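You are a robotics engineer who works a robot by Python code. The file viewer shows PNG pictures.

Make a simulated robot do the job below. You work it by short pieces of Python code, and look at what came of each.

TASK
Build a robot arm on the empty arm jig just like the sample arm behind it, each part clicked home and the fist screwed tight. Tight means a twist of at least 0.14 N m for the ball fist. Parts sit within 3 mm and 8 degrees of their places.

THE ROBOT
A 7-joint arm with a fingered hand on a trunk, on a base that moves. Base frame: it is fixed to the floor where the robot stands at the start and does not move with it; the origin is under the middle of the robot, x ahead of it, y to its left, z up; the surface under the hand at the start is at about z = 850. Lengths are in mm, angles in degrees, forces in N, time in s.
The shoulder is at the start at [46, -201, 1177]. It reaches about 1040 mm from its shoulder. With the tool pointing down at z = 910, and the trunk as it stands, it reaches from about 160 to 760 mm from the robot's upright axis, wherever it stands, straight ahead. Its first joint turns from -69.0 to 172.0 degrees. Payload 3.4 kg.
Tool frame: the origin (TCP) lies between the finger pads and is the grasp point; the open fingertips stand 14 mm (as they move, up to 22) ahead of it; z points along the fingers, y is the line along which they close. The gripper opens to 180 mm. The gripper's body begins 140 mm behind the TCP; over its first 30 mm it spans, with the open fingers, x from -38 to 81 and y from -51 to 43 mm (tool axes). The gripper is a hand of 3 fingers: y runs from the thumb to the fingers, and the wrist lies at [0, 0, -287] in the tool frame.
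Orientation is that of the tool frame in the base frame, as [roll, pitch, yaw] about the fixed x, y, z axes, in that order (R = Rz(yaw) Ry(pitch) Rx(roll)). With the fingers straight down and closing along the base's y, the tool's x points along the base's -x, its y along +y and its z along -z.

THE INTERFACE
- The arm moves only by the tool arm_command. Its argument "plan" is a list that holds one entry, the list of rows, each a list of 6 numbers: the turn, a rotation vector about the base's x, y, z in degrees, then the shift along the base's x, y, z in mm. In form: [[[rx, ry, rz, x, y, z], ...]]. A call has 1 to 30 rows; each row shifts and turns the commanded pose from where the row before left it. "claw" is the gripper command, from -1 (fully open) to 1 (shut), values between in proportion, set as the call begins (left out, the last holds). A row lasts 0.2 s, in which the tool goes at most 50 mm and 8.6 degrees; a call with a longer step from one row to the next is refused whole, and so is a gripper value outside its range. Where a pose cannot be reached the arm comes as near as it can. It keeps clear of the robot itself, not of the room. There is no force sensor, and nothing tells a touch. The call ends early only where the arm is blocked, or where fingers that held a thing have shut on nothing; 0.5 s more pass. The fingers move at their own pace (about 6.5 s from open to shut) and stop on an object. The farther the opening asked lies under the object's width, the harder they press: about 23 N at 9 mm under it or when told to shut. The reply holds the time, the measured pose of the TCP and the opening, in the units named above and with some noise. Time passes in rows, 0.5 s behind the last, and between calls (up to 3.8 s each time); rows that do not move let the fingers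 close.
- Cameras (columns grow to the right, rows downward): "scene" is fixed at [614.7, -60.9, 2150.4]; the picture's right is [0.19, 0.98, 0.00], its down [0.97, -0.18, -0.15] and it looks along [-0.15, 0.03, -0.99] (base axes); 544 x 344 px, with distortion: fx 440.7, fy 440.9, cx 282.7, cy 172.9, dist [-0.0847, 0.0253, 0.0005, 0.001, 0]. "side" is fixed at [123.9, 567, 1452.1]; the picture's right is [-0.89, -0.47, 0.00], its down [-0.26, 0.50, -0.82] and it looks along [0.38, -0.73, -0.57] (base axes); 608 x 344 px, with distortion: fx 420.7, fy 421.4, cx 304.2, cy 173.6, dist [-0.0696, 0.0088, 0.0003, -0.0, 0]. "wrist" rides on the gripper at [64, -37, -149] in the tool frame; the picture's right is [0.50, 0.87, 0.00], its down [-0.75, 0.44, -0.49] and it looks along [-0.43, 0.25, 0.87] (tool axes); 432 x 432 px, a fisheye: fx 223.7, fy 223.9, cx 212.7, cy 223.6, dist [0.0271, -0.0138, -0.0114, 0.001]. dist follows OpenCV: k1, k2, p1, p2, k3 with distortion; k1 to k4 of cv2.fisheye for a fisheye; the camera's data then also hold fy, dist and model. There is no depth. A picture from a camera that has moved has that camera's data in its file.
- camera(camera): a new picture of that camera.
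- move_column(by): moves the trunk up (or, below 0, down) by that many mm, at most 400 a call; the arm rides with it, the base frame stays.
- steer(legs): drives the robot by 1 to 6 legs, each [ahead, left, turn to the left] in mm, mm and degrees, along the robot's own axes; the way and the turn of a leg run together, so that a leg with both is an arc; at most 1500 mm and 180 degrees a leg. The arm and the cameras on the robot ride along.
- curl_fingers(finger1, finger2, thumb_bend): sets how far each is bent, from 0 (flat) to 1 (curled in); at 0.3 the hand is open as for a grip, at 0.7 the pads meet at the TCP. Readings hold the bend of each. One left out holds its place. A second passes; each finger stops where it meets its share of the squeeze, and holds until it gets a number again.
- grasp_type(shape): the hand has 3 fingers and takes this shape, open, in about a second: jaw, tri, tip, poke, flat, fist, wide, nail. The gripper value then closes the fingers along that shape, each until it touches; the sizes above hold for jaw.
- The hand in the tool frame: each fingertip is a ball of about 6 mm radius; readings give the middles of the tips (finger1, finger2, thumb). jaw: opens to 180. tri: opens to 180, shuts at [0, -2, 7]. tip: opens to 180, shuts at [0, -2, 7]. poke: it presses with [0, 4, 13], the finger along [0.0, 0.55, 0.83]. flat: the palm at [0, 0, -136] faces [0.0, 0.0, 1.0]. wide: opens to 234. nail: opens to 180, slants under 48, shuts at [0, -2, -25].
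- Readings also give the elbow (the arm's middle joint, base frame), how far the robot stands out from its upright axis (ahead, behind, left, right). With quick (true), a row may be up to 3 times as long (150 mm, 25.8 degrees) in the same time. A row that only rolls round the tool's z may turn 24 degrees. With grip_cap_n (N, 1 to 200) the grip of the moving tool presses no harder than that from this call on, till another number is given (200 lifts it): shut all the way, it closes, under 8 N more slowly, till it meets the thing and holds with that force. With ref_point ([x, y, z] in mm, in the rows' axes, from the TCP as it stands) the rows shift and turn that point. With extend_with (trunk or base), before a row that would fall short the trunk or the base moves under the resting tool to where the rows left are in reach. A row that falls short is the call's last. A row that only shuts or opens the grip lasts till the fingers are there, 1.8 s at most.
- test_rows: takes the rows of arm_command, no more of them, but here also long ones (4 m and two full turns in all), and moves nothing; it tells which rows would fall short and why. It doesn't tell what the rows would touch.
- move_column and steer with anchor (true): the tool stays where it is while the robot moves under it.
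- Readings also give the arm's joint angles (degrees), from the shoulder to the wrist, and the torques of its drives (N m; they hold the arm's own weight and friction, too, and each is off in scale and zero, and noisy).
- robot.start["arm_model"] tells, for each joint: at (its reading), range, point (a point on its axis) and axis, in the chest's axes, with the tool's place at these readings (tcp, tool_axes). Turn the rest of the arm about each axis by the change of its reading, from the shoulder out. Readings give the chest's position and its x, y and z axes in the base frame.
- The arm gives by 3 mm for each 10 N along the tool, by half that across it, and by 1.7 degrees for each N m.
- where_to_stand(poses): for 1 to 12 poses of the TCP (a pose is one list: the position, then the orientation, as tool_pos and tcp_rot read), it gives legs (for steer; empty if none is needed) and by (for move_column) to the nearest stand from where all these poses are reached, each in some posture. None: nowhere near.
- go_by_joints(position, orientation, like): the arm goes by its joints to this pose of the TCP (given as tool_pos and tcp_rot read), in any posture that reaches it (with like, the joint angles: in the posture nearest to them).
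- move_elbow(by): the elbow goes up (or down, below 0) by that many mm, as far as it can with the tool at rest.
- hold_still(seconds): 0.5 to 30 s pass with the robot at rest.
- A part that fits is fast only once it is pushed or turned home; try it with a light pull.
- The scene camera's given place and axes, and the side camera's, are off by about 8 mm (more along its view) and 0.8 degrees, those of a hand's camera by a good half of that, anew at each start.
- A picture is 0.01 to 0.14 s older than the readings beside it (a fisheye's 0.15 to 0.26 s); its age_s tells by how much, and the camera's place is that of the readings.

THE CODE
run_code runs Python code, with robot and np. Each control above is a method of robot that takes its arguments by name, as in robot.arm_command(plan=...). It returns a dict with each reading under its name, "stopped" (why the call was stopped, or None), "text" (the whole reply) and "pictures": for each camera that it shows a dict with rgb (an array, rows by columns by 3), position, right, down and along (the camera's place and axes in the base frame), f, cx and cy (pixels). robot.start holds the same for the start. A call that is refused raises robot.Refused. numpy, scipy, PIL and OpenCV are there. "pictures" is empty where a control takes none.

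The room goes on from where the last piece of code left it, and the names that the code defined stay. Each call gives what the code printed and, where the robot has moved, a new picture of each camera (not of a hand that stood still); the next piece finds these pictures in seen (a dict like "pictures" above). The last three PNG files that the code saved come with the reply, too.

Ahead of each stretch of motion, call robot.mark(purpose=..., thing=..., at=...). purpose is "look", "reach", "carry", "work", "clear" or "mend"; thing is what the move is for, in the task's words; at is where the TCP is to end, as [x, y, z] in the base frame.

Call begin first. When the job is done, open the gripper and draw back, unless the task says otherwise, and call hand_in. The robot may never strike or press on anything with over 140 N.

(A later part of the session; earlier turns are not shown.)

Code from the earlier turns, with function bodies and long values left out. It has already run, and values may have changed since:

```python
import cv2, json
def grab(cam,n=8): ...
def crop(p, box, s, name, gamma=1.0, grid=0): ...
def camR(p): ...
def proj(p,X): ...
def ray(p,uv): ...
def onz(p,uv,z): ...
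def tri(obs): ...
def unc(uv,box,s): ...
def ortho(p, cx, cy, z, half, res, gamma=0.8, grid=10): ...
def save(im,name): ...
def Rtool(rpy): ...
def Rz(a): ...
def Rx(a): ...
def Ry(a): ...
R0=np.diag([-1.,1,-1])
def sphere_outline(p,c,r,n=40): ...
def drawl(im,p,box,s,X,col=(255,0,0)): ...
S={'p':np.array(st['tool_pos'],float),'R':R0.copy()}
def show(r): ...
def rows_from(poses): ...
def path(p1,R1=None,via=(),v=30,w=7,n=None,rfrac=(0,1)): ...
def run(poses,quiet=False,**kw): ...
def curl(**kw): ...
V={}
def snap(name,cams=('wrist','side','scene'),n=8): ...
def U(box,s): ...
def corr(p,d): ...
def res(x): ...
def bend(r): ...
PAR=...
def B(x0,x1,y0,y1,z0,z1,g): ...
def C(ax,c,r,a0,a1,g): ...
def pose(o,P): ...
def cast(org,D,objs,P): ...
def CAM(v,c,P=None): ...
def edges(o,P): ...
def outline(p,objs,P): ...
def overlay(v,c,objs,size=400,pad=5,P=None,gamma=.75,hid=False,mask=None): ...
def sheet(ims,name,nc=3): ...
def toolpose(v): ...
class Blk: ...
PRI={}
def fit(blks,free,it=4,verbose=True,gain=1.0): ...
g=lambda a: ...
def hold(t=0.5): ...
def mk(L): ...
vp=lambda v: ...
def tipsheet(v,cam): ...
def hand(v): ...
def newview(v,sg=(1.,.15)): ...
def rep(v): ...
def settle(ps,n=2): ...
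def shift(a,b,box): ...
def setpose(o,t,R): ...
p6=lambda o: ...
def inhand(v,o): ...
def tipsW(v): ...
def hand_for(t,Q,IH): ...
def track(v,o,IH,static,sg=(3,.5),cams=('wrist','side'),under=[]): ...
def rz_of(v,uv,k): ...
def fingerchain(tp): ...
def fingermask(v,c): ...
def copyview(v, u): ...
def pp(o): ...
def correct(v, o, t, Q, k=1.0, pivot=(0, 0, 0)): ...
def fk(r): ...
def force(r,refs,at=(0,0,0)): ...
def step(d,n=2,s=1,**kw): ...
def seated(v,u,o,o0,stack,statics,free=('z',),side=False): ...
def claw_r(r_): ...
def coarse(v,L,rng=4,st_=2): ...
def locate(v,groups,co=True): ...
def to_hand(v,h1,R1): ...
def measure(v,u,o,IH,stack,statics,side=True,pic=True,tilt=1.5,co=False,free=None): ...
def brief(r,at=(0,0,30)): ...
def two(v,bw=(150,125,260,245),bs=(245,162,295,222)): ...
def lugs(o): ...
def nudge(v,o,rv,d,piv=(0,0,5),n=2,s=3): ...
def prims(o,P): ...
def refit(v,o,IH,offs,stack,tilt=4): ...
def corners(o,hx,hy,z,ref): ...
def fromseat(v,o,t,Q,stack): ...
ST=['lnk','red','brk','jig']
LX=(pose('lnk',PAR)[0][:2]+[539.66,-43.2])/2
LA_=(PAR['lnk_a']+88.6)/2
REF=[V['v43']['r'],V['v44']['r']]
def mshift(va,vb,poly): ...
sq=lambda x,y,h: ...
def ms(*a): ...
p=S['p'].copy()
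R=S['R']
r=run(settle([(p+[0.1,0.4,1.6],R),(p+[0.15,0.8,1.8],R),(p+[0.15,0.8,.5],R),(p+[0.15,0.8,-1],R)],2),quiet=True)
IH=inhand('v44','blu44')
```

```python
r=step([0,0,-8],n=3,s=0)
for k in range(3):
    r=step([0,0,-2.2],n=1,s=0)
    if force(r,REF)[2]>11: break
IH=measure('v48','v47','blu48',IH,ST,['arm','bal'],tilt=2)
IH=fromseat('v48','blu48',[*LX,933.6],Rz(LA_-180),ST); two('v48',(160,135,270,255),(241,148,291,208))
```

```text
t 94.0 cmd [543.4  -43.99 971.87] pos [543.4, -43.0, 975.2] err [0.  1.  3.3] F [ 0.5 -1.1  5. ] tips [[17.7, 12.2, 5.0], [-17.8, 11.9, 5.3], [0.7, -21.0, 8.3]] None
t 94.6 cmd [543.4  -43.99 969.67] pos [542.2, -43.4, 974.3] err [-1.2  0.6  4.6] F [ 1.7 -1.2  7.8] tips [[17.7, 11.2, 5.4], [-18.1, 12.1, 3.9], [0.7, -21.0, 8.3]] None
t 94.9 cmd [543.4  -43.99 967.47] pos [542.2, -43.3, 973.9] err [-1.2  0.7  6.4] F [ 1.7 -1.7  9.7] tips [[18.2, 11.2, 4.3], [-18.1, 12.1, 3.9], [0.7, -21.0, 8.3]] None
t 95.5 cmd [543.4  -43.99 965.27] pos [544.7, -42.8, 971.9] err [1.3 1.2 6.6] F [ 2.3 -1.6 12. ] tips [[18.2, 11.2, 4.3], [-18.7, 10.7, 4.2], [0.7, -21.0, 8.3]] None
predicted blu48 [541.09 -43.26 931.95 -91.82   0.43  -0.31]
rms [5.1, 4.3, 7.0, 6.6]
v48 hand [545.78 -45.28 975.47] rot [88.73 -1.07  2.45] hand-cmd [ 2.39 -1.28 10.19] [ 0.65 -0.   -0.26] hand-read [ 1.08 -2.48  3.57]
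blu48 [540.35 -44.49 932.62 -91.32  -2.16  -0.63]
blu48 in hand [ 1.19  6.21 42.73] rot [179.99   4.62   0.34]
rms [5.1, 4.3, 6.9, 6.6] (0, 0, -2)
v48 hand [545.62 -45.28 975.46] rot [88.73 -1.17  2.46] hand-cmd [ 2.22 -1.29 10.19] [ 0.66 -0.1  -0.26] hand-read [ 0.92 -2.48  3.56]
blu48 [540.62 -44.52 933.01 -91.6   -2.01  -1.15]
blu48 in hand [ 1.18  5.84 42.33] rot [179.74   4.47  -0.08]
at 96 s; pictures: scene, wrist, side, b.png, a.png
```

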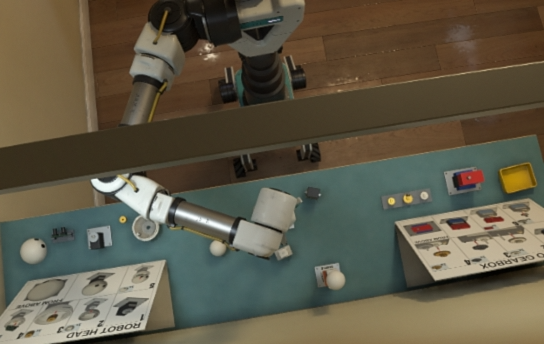

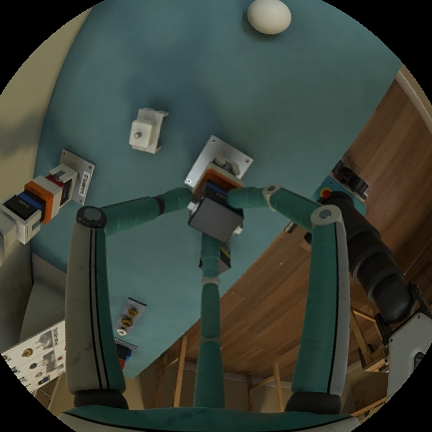

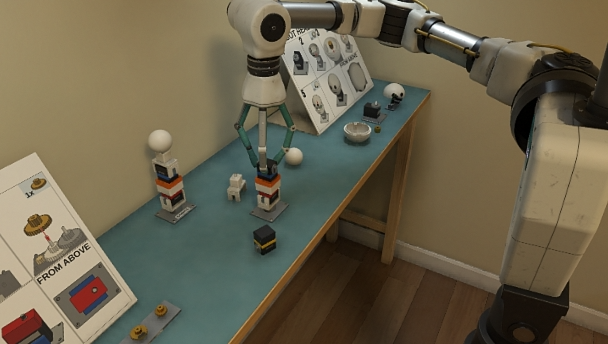

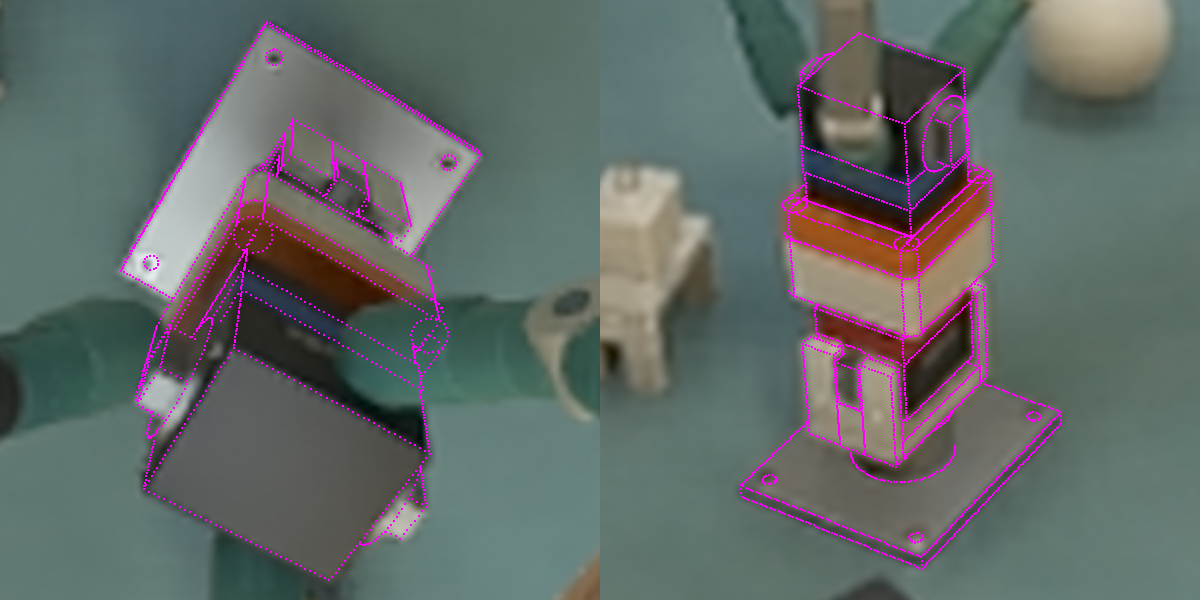

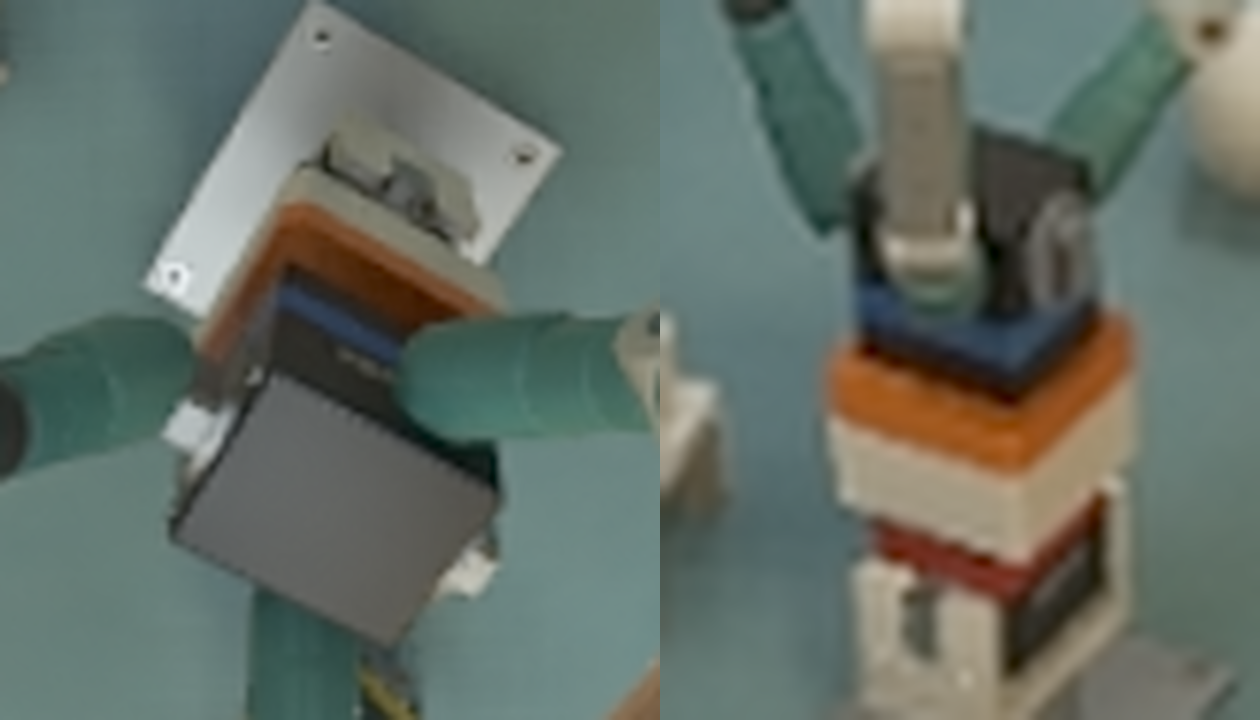

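```python
r=step([0.9,0,11.3],n=4,s=2)
setpose('blu48',[*LX,933.3],Rz(LA_-180)); IH=inhand('v48','blu48')
IH=measure('v49','v48','blu49',IH,ST,['arm','bal'],tilt=.3)
```

```text
t 96.8 cmd [544.3  -43.99 976.57] pos [545.2, -43.6, 974.4] err [ 0.9  0.4 -2.2] F [ 1.7 -0.6 -6.1] tips [[19.3, 11.3, 5.4], [-17.7, 11.4, 5.0], [-0.6, -20.5, 7.1]] None
blu48 in hand [-0.18  6.69 42.08] rot [179.84   2.48   1.11]
predicted blu49 [540.98 -43.68 935.54 -91.37   0.02   0.57]
rms [5.1, 4.5, 6.8, 6.3]
v49 hand [547.07 -45.46 977.07] rot [88.74 -0.76  2.34] hand-cmd [ 2.77 -1.46  0.49] [ 0.54  0.3  -0.24] hand-read [ 1.87 -1.86  2.67]
blu49 [539.72 -43.42 933.12 -91.45  -0.51   0.38]
blu49 in hand [-0.07  7.94 43.89] rot [179.8    2.87   1.09]
at 97 s; pictures: scene, wrist, side, b.png
```

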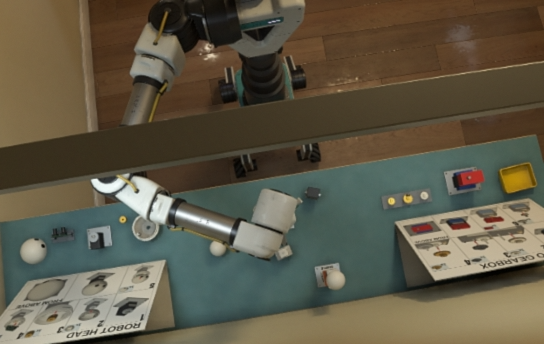

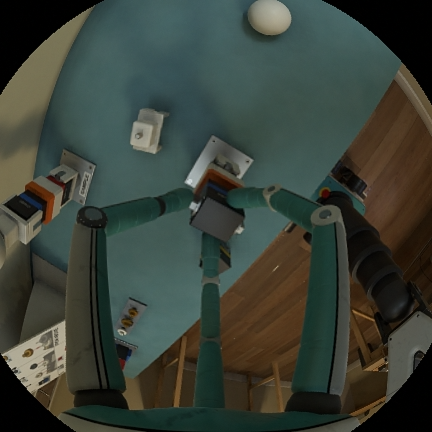

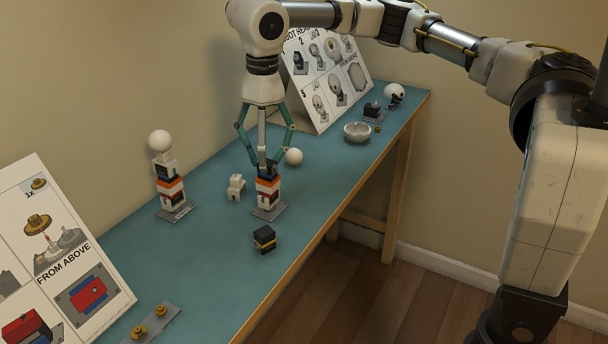

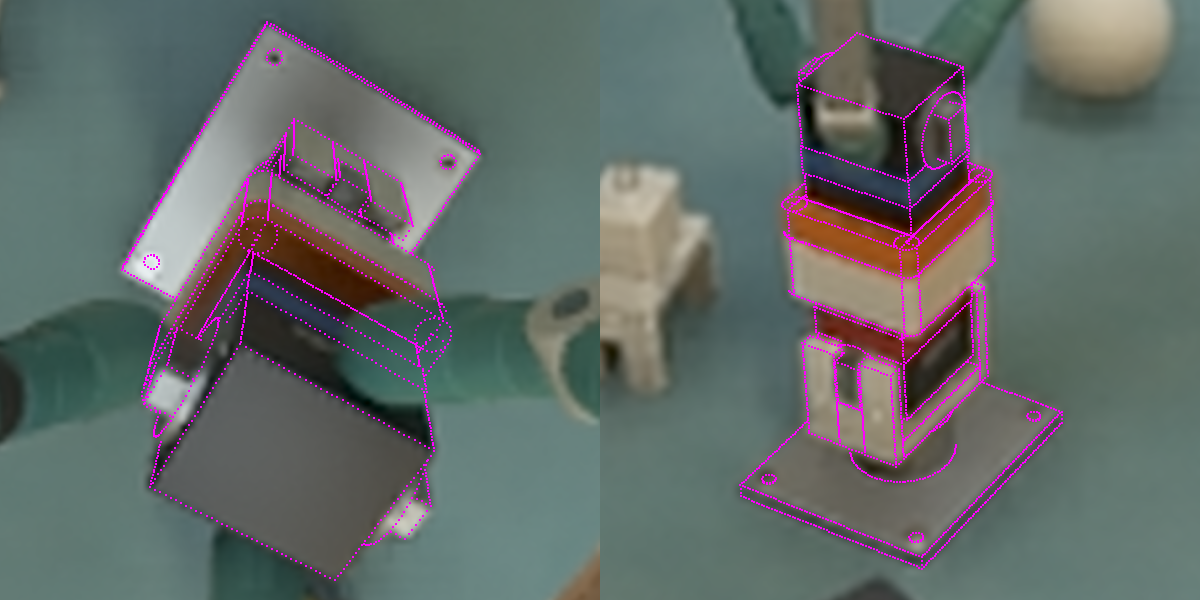

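```python
setpose('blu0',*pose('blu',PAR)); setpose('blu',[539.8,-43.15,933.2],Rz(LA_-180))
ST=['blu','lnk','red','brk','jig']
robot.mark(purpose='clear',thing='blue servo',at=[550,-45,1012])
r=curl(finger1=bend(29),finger2=bend(29),thumb_bend=bend(27))
assert min(np.hypot(t[0],t[1]) for t in r['fingertips'])>25
Rg=Rz(PAR['arm_a']+90)@R0; goal=np.array([PAR['arm_x'],PAR['arm_y'],PAR['zt']+42+7])-4.5*Rg[:,1]+1.0*Rg[:,0]
tgt=goal+[0,0,42]-[1,0,3]
ps=path(tgt,Rg,via=[S['p']+[0,0,28],S['p']+[0,0,42],[tgt[0],tgt[1],1018],[tgt[0],tgt[1],990]],v=22,rfrac=(.15,.6))
def clearance(ps,tips,top=979,rad=29):
    o=[]
    for p,Q in ps:
        m=1e9
        for tp in tips:
            ch=fingerchain(tp)
            for a,b in zip(ch[:-1],ch[1:]):
                for x in np.linspace(a,b,6):
                    w_=p+[1,0,3]+Q@x; m=min(m,np.hypot(max(np.hypot(*(w_[:2]-LX))-rad,0),max(w_[2]-top,0))-9)
        o.append(round(m))
    return o
print(clearance(ps+[(goal,Rg)],r['fingertips'])); print(robot.test_rows(plan=[rows_from(ps+[(goal,Rg)])])['text'])
robot.mark(purpose='reach',thing='forearm',at=goal.tolist())
r=run(settle(ps,3))
newview('v50'); copyview('v50','v49'); L50=locate('v50',['arm','bal','yel',ST]); inhand('v50','arm')
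sheet([overlay('v50','wrist',o,size=600) for o in [['arm'],ST]],'a.png',2)
```

```text
t 98.1 stop None pos [544.3, -42.7, 975.8] rot [-178.7, 2.0, -91.3] err [ 0.   1.3 -0.8] rerr [ 0.17 -0.28 -0.3 ]
   gap 35.3 bend [0.6, 0.6, 0.6] tips [[25.2, 13.6, 6.9], [-24.6, 14.4, 6.7], [-0.6, -29.0, 8.6]]
   q [100.0, 30.9, -83.8, 90.9, -85.9, 96.4, 61.8] tau [22.06, -1.07, 10.92, -2.49, 0.48, -0.3, 0.02] elbow [393.1, -368.8, 1210.3] base [-0.9, 2.1, 0.2]
[-8, 9, 24, 27, 29, 37, 47, 40, 34, 31, 30, 29]
every row is in reach
fingertips at the last pose, as now bent (base frame): [[629.0, -80.0, 895.0], [618.0, -32.0, 895.0], [666.0, -46.0, 894.0]]
t 101.0 stop None pos [637.7, -53.8, 940.9] rot [-180.0, 0.1, -77.3] err [ 0.4 -0.1  0.3] rerr [ 0.1   0.02 -0.19]
   gap 35.2 bend [0.6, 0.6, 0.6] tips [[25.2, 13.6, 6.9], [-24.6, 14.4, 6.7], [-0.6, -29.0, 8.6]]
   q [98.4, 23.9, -87.3, 69.5, -88.7, 94.8, 33.0] tau [25.47, 0.0, 10.19, -1.78, 0.51, -0.34, 0.06] elbow [408.7, -327.7, 1197.2] base [-0.9, 2.1, 0.2]
[6.2, 3.9, 7.8, 6.9]
v50 hand [638.26 -54.06 940.9 ] rot [102.71   0.09   0.03] hand-cmd [ 0.94 -0.39  0.26] [ 0.03  0.09 -0.18] hand-read [ 0.56 -0.26  0.  ]
arm in hand [-1.28  4.23 88.27] rot [-89.82   0.05  -0.08]
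at 101 s; pictures: scene, wrist, side, a.png
```

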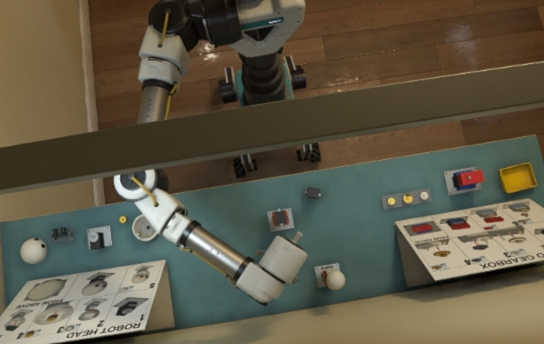

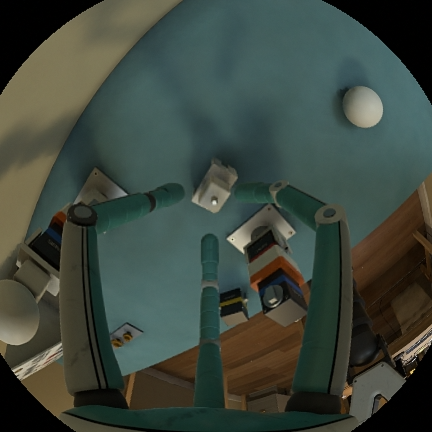

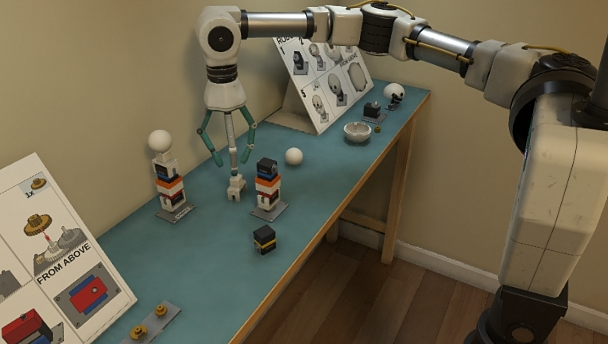

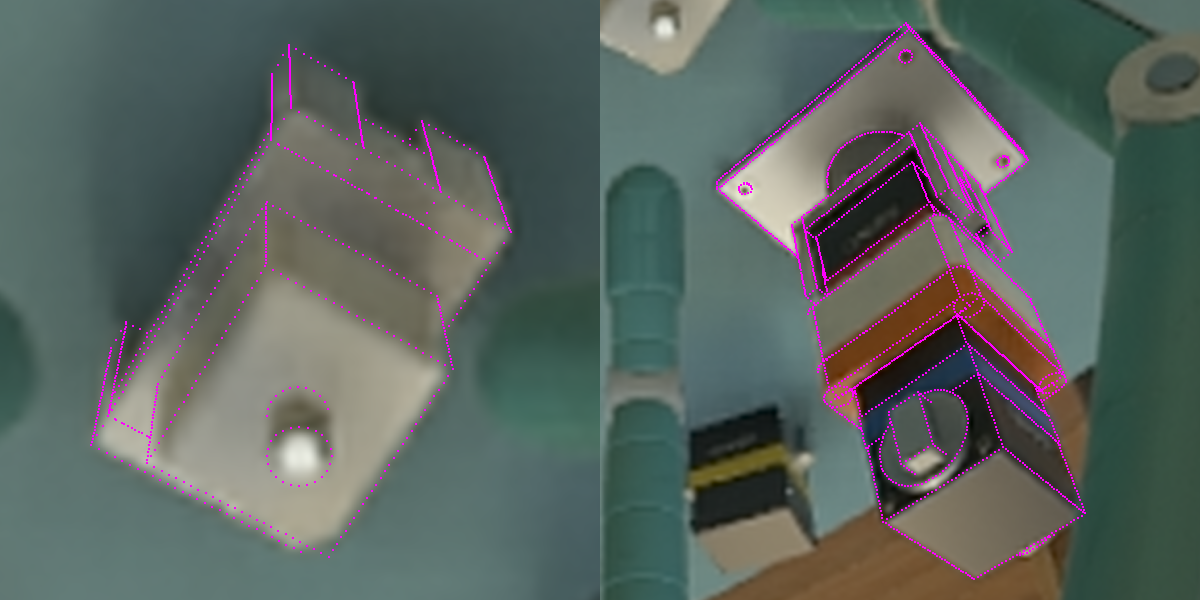

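```python
tgt,R=to_hand('v50',goal,Rg); tgt[2]-=0.8
r=run(settle(path(tgt,R,v=12),3))
newview('v51'); copyview('v51','v50'); L51=locate('v51',['arm','bal','yel',ST],False)
La=[(v,'wrist',['arm']) for v in ['v1','v2','v5','v11','v16','v28','v33','v36','v40','v41','v43']]+[('v1','side',['arm']),('v44','side',['arm'])]
fit(mk(La+L50+L51+[('v51','side',ST)]),[n for n in PAR if n.startswith('arm_')]+vp('v50')+vp('v51')+p6('blu'),it=8,gain=1.2)
IH=inhand('v51','arm')
sheet([overlay('v51','wrist',o,size=600) for o in [['arm'],ST]]+[overlay(v,'wrist',['arm'],size=600) for v in ['v41','v36']],'a.png',2)
```

```text
t 102.7 stop None pos [637.3, -53.2, 899.9] rot [-180.0, 0.1, -77.3] err [-0.1  0.1 -0.7] rerr [ 0.13  0.12 -0.37]
   gap 35.2 bend [0.6, 0.6, 0.6] tips [[25.2, 13.6, 6.9], [-24.6, 14.4, 6.7], [-0.6, -29.0, 8.6]]
   q [95.4, 24.1, -88.3, 70.0, -90.5, 91.7, 33.2] tau [24.65, -0.01, 10.73, -2.02, 0.42, -0.28, 0.03] elbow [408.0, -330.9, 1180.1] base [-0.9, 2.1, 0.2]
[6.5, 4.1, 6.8, 7.4]
v51 hand [638.17 -53.52 902.22] rot [102.7    0.1    0.02] hand-cmd [ 0.79 -0.24  1.64] [ 0.06  0.19 -0.38] hand-read [ 0.87 -0.32  2.32]
step 0.06 rms [5.6, 6.7, 5.6, 5.2, 5.7, 6.1, 4.8, 4.6, 8.1, 8.0, 4.6, 7.1, 6.8, 5.2, 3.9, 7.8, 6.6, 5.1, 4.2, 6.9, 6.9, 7.2]
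arm_x=633.65(0.02)  arm_y=-53.68(0.02)  arm_a=12.81(0.05)  arm_L=45.36(0.05)  arm_W=27.54(0.05)  arm_t=5.49(0.09)  arm_w=4.12(0.06)  arm_H=30.19(0.05)  arm_s=8.15(0.22)  arm_sb=16.39(0.32)  arm_bx=20.74(0.04)  arm_by=24.47(0.05)  arm_bh=21.75(0.06)  arm_sr=2.68(0.03)  arm_sh=10.20(0.11)  v50.wrist0=1.85(0.08)  v50.wrist1=-1.34(0.09)  v50.wrist2=-0.64(0.06)  v50.wrist3=-0.05(0.02)  v50.wrist4=-0.03(0.02)  v50.wrist5=0.03(0.02)  v51.wrist0=0.68(0.06)  v51.wrist1=-1.77(0.06)  v51.wrist2=-1.36(0.05)  v51.wrist3=-0.03(0.02)  v51.wrist4=-0.14(0.02)  v51.wrist5=-0.06(0.01)  blu_x=540.09(0.10)  blu_y=-43.94(0.10)  blu_z=933.68(0.07)  blu_a=-90.31(0.16)  blu_rx=-0.92(0.14)  blu_ry=-0.38(0.13)
arm in hand [-0.78  4.56 50.03] rot [-89.89   0.04   0.05]
at 103 s; pictures: scene, wrist, side, a.png
```

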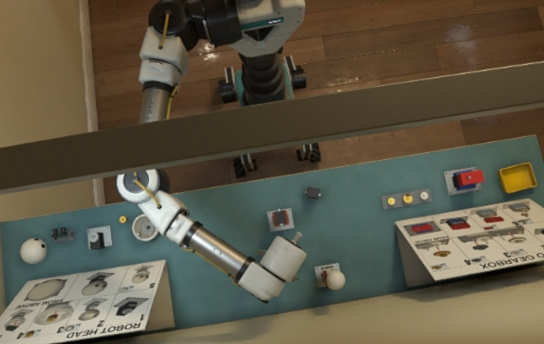

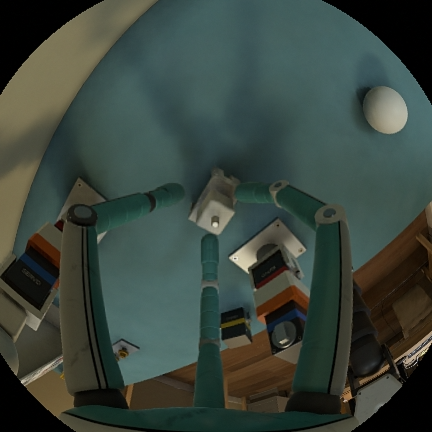

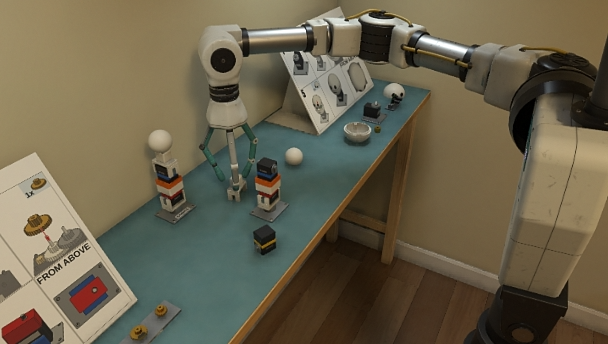

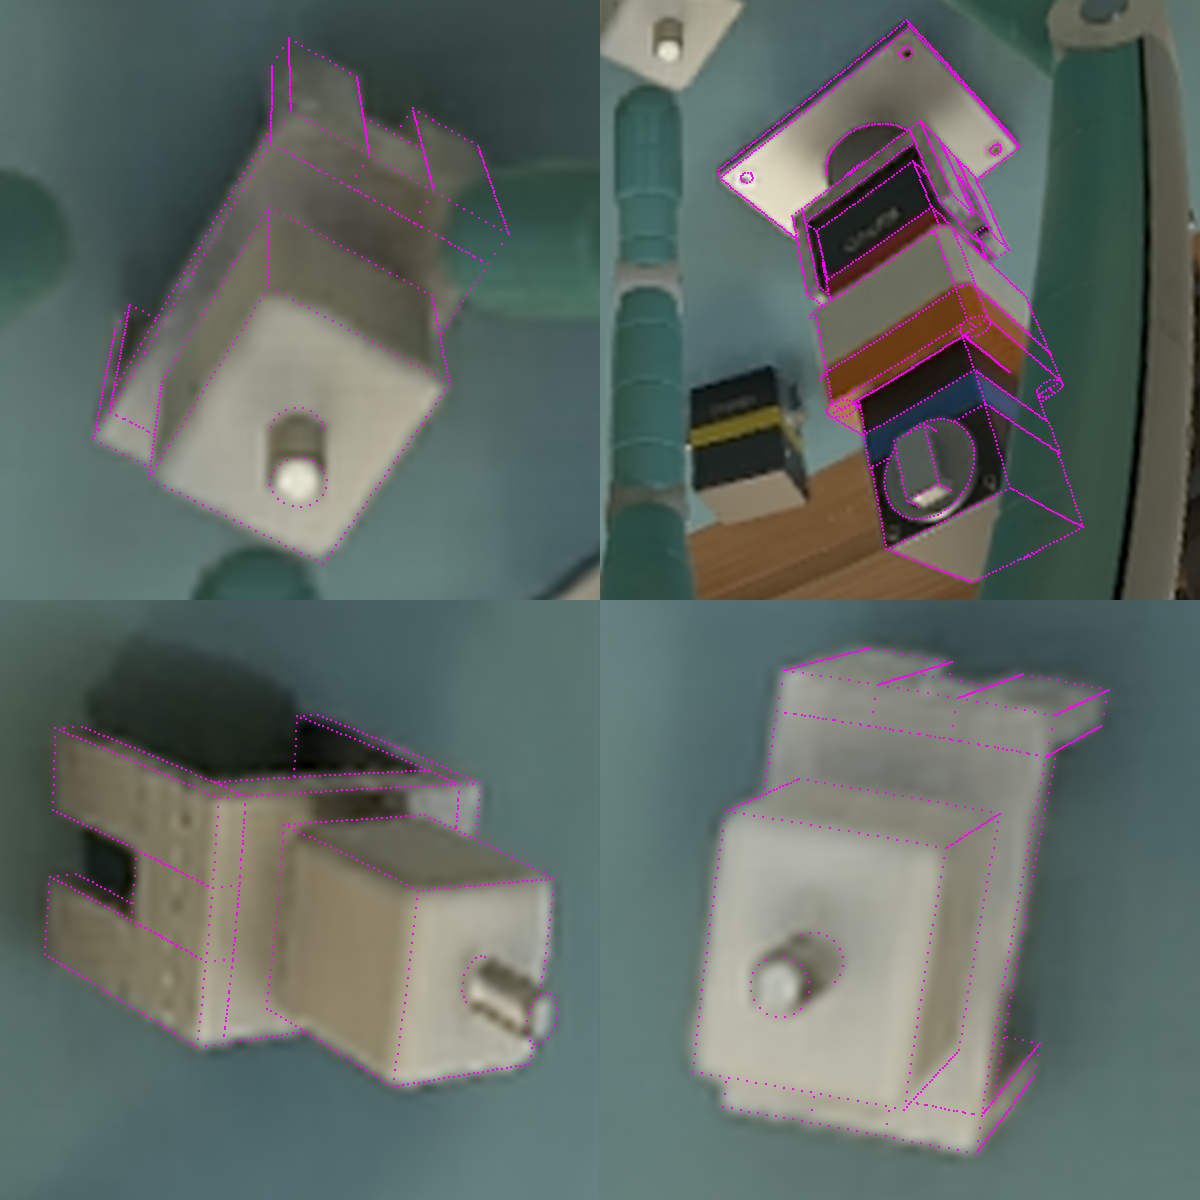

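```python
r=curl(finger1=0.8,finger2=0.8,thumb_bend=bend(11.5))
r=curl(thumb_bend=bend(6.5))
IH=measure('v52','v51','arm52',IH,[],['yel','bal'],tilt=4)
crop(V['v52']['wrist'],(150,150,280,270),8,'a.png',.7)
```

```text
t 104.1 stop None pos [637.3, -53.4, 899.8] rot [-180.0, 0.1, -77.4] err [-0.1 -0.1 -0.8] rerr [ 0.13  0.12 -0.47]
   gap 12.3 bend [0.65, 0.65, 0.67] tips [[16.6, 9.0, 5.9], [-16.8, 8.4, 5.7], [0.0, -12.1, 5.5]]
   q [95.4, 24.1, -88.3, 70.0, -90.5, 91.8, 33.2] tau [25.43, -0.79, 10.6, -1.93, 0.43, -0.27, 0.02] elbow [408.0, -330.9, 1180.1] base [-0.9, 2.1, 0.2]
t 104.9 stop None pos [637.3, -53.3, 900.3] rot [-179.9, 0.1, -77.4] err [-0.1 -0.  -0.3] rerr [ 0.15  0.02 -0.47]
   gap 12.4 bend [0.65, 0.65, 0.69] tips [[16.6, 9.0, 5.9], [-16.8, 8.4, 5.7], [-0.2, -12.2, 8.8]]
   q [95.4, 24.1, -88.3, 70.0, -90.5, 91.7, 33.2] tau [24.51, -0.77, 10.43, -1.34, 0.41, -0.19, 0.01] elbow [408.0, -330.9, 1180.1] base [-0.9, 2.1, 0.2]
predicted arm52 [634.03 -54.86 852.3   12.58   0.33  -0.13]
rms [6.3, 3.8, 4.7, 8.1]
v52 hand [638.55 -54.87 902.3 ] rot [102.48  -0.13   0.34] hand-cmd [ 1.16 -1.59  1.72] [ 0.38 -0.04 -0.59] hand-read [ 1.25 -1.57  2.  ]
arm52 [633.21 -55.16 853.11  12.28  -1.43   3.29]
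arm52 in hand [-0.61  5.45 49.17] rot [-90.24   0.99   3.73]
at 105 s; pictures: scene, wrist, side, b.png, a.png
```

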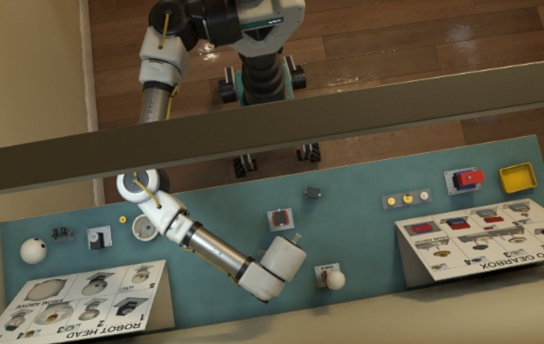

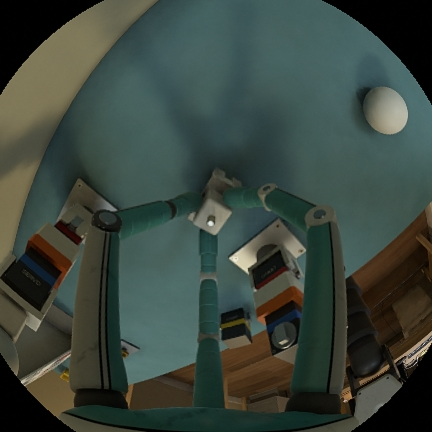

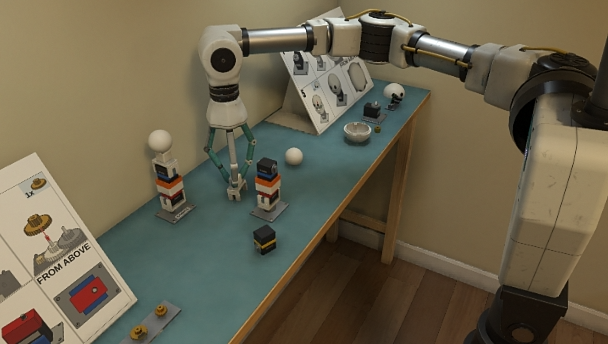

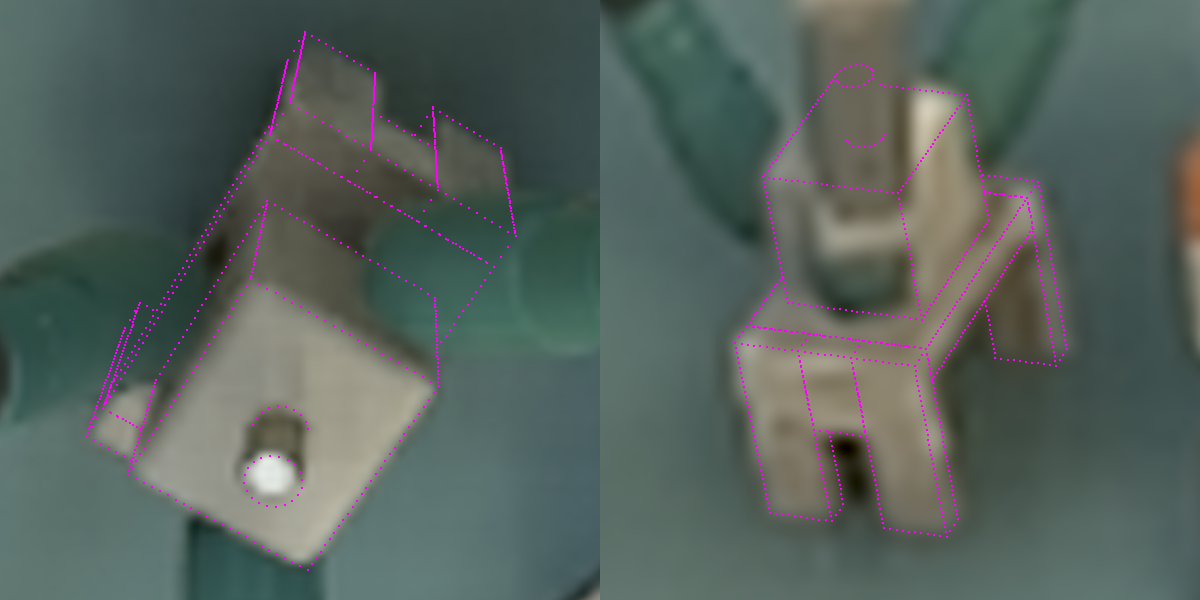

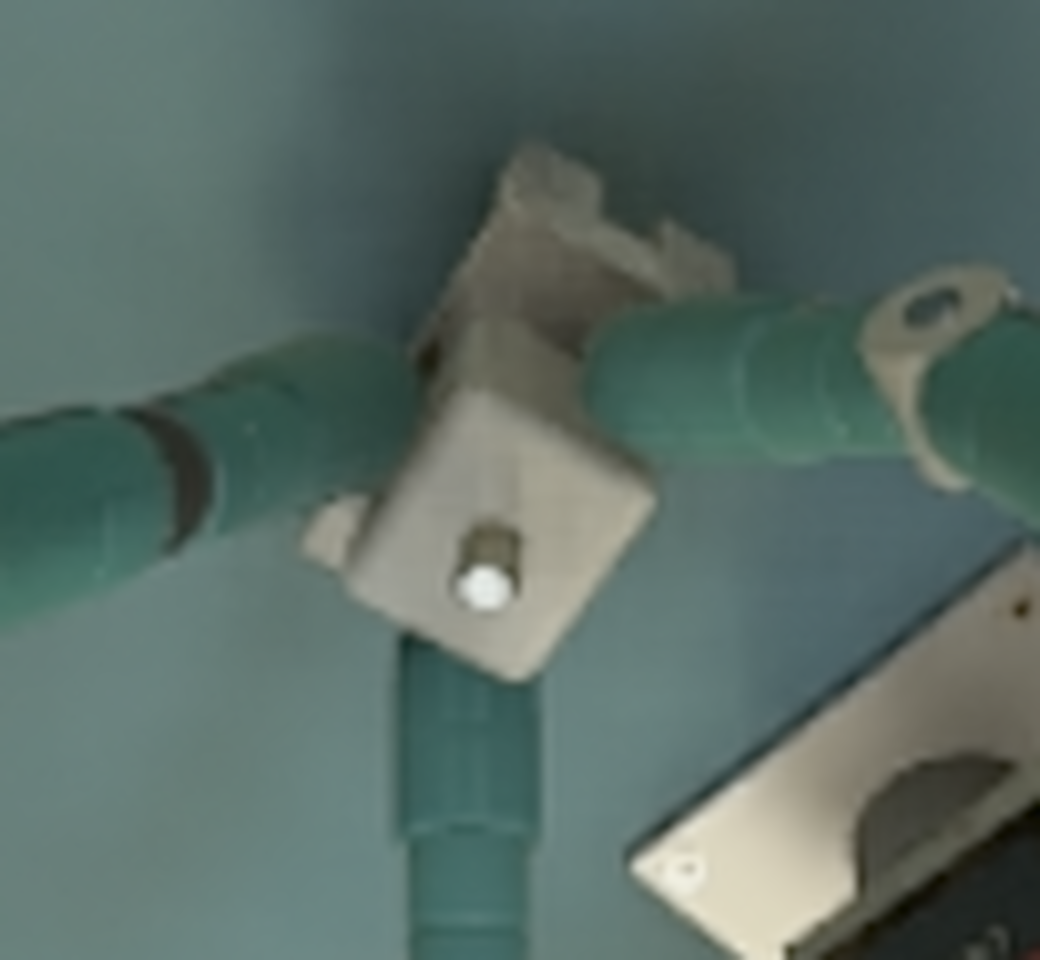

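```python
t,Q=pose('blu',PAR); BX=(t+Q@[0,0,38])[:2]; print(BX); BX=(BX+[539.9,-43.1])/2; BA=-91.0
setpose('blu',[*BX,933.4],Rz(BA))
h,R=hand_for([*BX,989],Rz(BA+180),IH); print(h)
tgt=h-[1,0,2.5]
robot.mark(purpose='carry',thing='forearm',at=(h-[0,0,30]).tolist())
ps=path(tgt,R,via=[S['p']+[0,0,120],S['p']+[0,0,160],tgt+[0,0,24]],v=24,w=8,rfrac=(.33,.95),n=22)
print(clearance(ps,r['fingertips']),np.abs(np.array(rows_from(ps))[:,:3]).max())
r=run(settle(ps,3))
IH52=IH
IH=measure('v53','v43','arm53',IH,ST,['yel','bal'],co=True,tilt=4)
IH=refit('v53','arm53',IH52,[(0,0,0),(0,3,0),(0,-3,0)],ST); two('v53',(160,135,270,255),(239,132,289,192))
```

```text
[539.84 -43.33]
[ 541.36  -41.   1038.4 ]
[29, 29, 30, 32, 34, 37, 42, 46, 51, 57, 64, 73, 75, 73, 71, 70, 68, 66, 64, 58, 48, 43] 6.017320246694677
t 110.0 stop None pos [540.0, -42.7, 1037.0] rot [-176.3, 1.1, -1.0] err [-0.4 -1.7  1.1] rerr [-0.03  0.11 -0.24]
   gap 12.4 bend [0.65, 0.65, 0.69] tips [[16.7, 8.1, 6.4], [-16.8, 8.4, 5.7], [-0.2, -12.2, 8.8]]
   q [105.2, 30.3, -83.0, 87.1, -79.1, 100.0, -30.3] tau [21.55, -1.38, 10.4, -2.81, 0.51, -0.29, -0.09] elbow [387.4, -366.4, 1241.6] base [-0.9, 2.1, 0.2]
predicted arm53 [541.32 -45.24 988.32  88.83   0.03   0.03]
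rms [5.7, 3.4, 5.1, 6.8]
v53 hand [ 542.77  -42.57 1037.68] rot [179.02   0.97   3.65] hand-cmd [ 2.4  -1.57  1.78] [-0.09  0.04 -0.15] hand-read [2.77 0.13 0.68]
arm53 [541.2  -47.3  988.58  88.98  -3.55   0.29]
arm53 in hand [-0.61  7.86 48.72] rot [-90.17   0.8    7.19]
rms [5.8, 3.4, 5.1, 6.8] (0, 0, 0)
v53 hand [ 542.67  -42.55 1037.64] rot [179.03   0.94   3.65] hand-cmd [ 2.3  -1.55  1.74] [-0.1   0.01 -0.15] hand-read [2.67 0.15 0.64]
arm53 [541.17 -47.28 988.68  88.98  -3.57   0.28]
arm53 in hand [-0.57  7.85 48.58] rot [-90.17   0.77   7.21]
at 110 s; pictures: scene, wrist, side, b.png, a.png
```

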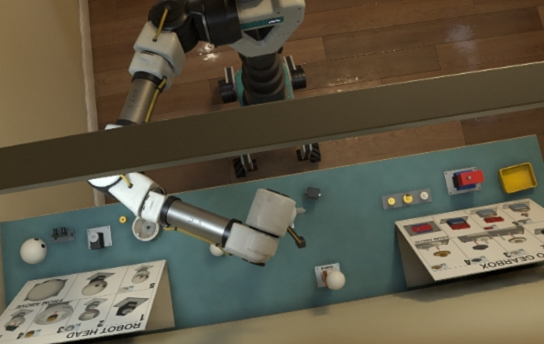

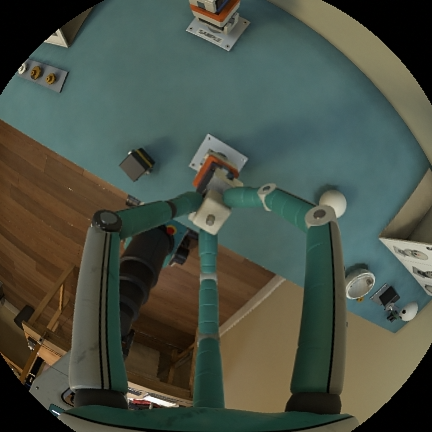

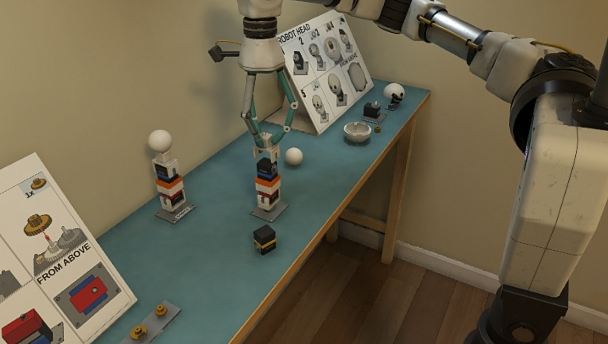

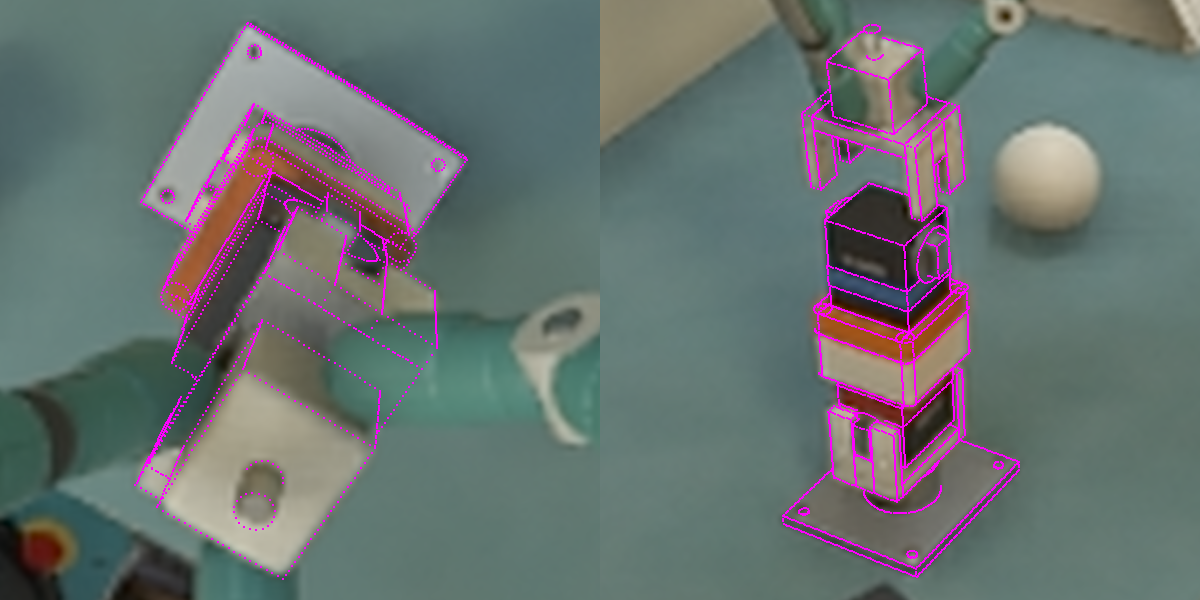

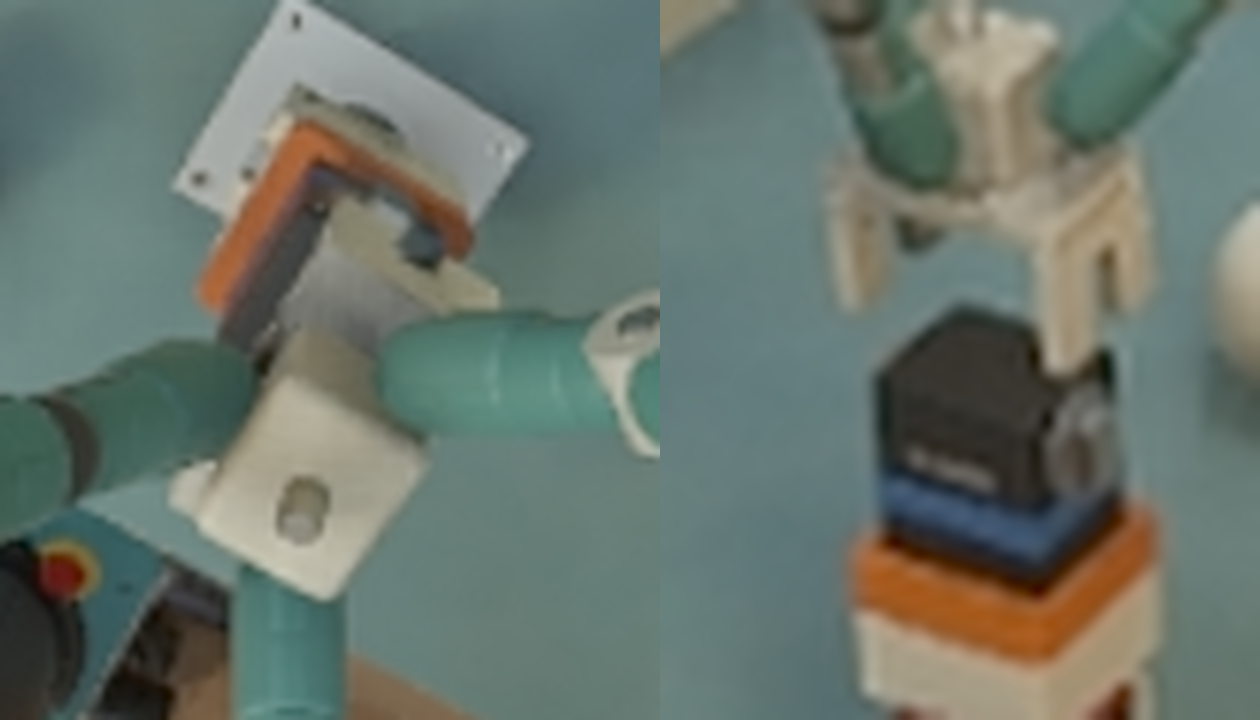

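```python
tgt,R=correct('v53','arm53',[*BX,981],Rz(BA+180),1.0)
r=run(settle(path(tgt,R,n=4),3))
IH53=IH
IH=measure('v54','v53','arm54',IH,ST,['yel','bal'],tilt=2); two('v54',(160,135,270,255),(239,132,289,192))
def slots(o):
    t,Q=pose(o,PAR); print('slot mouths rel. lugs (along, across, z)',((np.array([[0,21,0],[0,-21,0]])@Q.T+t-[*BX,0])@Rz(BA+90)).round(2).tolist())
slots('arm54')
```

```text
shift [-1.54  1.   -7.47] turn [ 3.57 -0.28  0.02]
t 111.5 stop None pos [538.9, -38.8, 1028.2] rot [-172.8, 0.6, -0.8] err [ 0.1  1.2 -0.2] rerr [-0.11 -0.15 -0.11]
   gap 12.4 bend [0.65, 0.65, 0.69] tips [[16.7, 8.1, 6.4], [-16.8, 8.4, 5.7], [-0.2, -12.2, 8.8]]
   q [103.3, 32.6, -81.8, 89.5, -79.0, 96.8, -30.3] tau [22.01, -1.39, 10.1, -3.34, 0.55, -0.25, -0.01] elbow [383.3, -381.7, 1232.3] base [-0.9, 2.1, 0.2]
predicted arm54 [539.69 -41.11 980.32  88.97  -0.08  -0.17]
rms [5.3, 3.8, 4.7, 6.9]
v54 hand [ 541.11  -39.38 1029.78] rot [179.04   0.57   7.14] hand-cmd [2.28 0.61 1.35] [-0.18 -0.06 -0.19] hand-read [ 2.21 -0.58  1.58]
arm54 [539.78 -41.63 980.51  89.35  -0.53  -0.  ]
arm54 in hand [-0.71  8.36 48.62] rot [-89.78   0.7    7.66]
slot mouths rel. lugs (along, across, z) [[-21.12, 1.46, 980.5], [20.88, 1.71, 980.51]]
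at 112 s; pictures: scene, wrist, side, b.png, a.png
```

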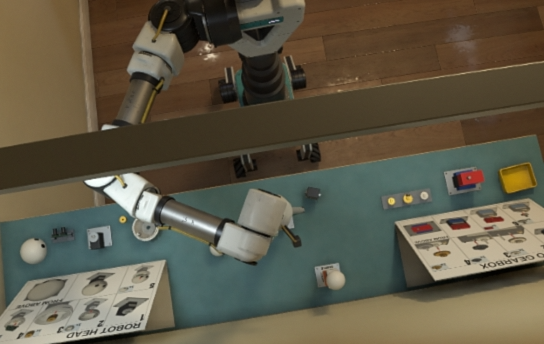

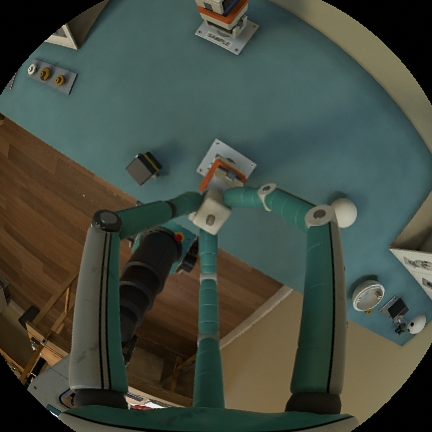

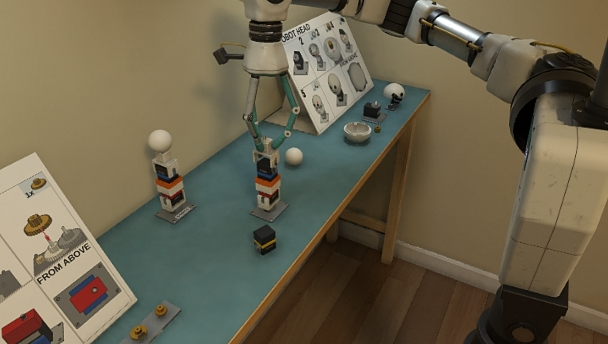

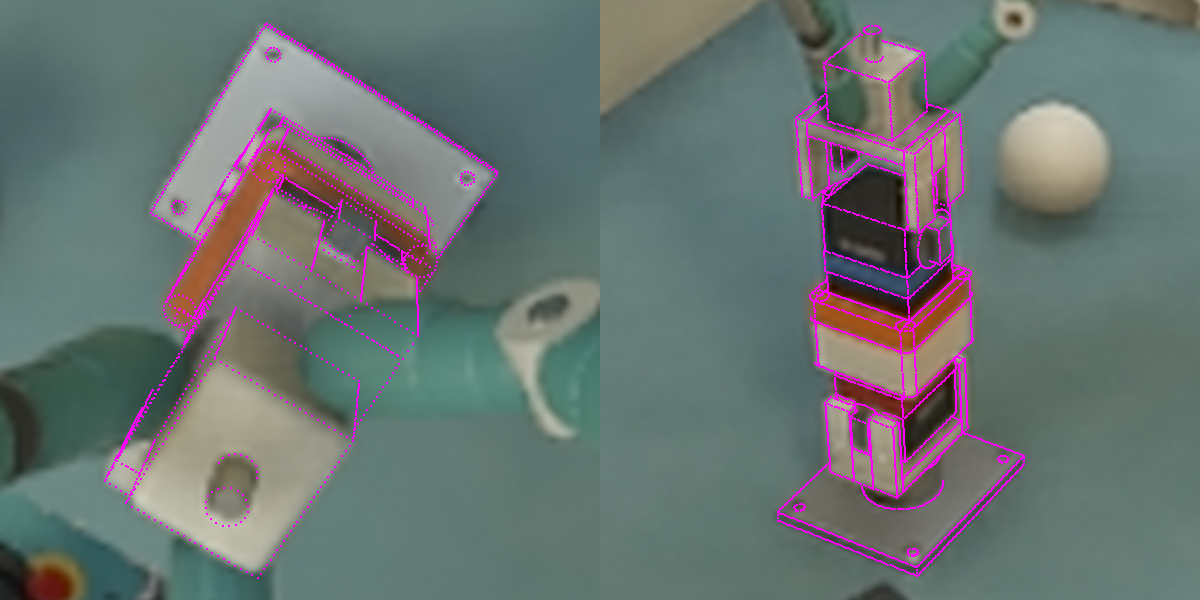

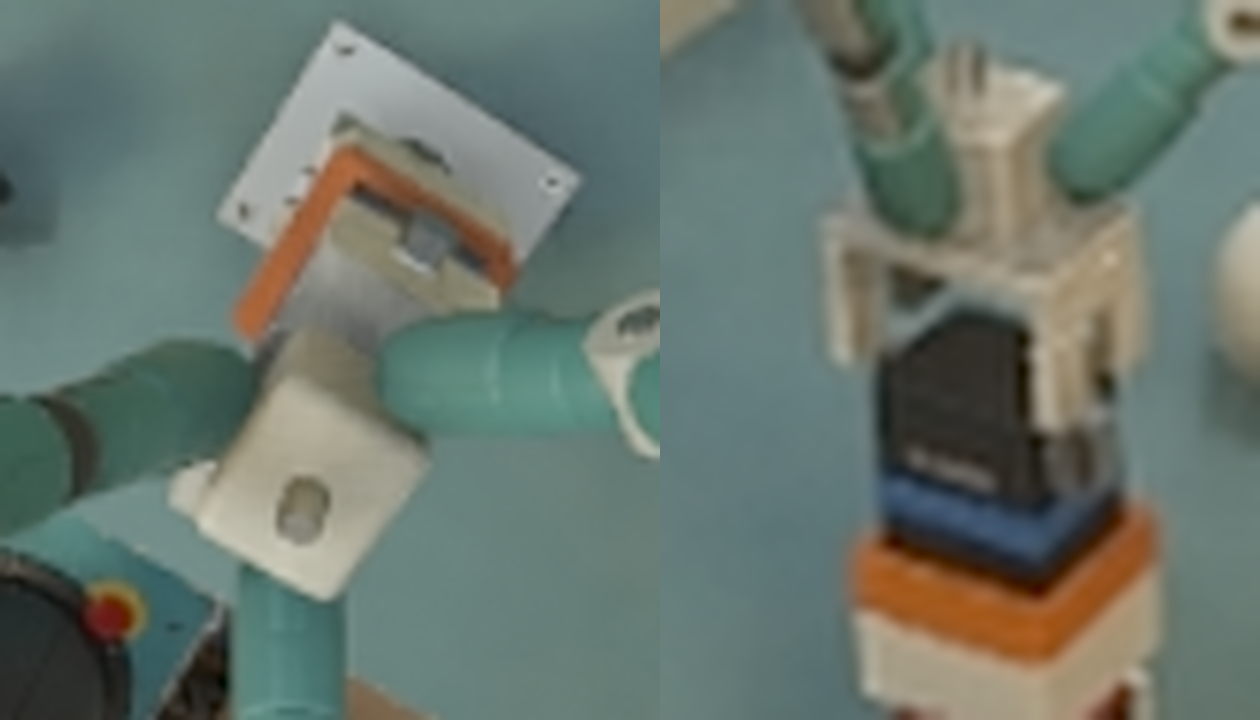

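```python
REF=[V['v53']['r'],V['v54']['r']]
robot.mark(purpose='work',thing='forearm',at=[541,-41,1008])
p=S['p'].copy(); R=Rz(-.4)@S['R']
r=run(settle([(p+[0.1,-1.0,-.8],R),(p+[0.1,-1.4,-2.3],R),(p+[0.1,-1.4,-3.8],R)],3),quiet=True); brief(r)
IH=measure('v55','v54','arm55',IH,ST,['yel','bal'],tilt=1); slots('arm55')
crop(V['v55']['wrist'],(200,150,260,205),14,'a.png',.8);
```

```text
t 112.8 cmd [ 538.92  -41.39 1024.63] pos [537.3, -40.2, 1024.7] err [-1.6  1.2  0.1] F [-0.2  0.1 -1.1] tips [[16.7, 8.1, 6.4], [-16.8, 8.4, 5.7], [-0.2, -12.2, 8.8]] None
predicted arm55 [539.16 -42.7  975.51  89.3   -0.53  -0.1 ]
rms [4.9, 3.3, 4.9, 7.0]
v55 hand [ 540.53  -40.65 1025.01] rot [178.98   0.47   7.21] hand-cmd [1.6  0.74 0.39] [-0.11 -0.16  0.14] hand-read [ 3.23 -0.45  0.31]
arm55 [539.72 -42.53 975.96  88.66  -0.17  -0.53]
arm55 in hand [-0.26  8.03 48.44] rot [-90.39   1.13   7.36]
slot mouths rel. lugs (along, across, z) [[-21.16, 0.8, 975.76], [20.84, 0.56, 976.15]]
at 113 s; pictures: scene, wrist, side, b.png, a.png
```

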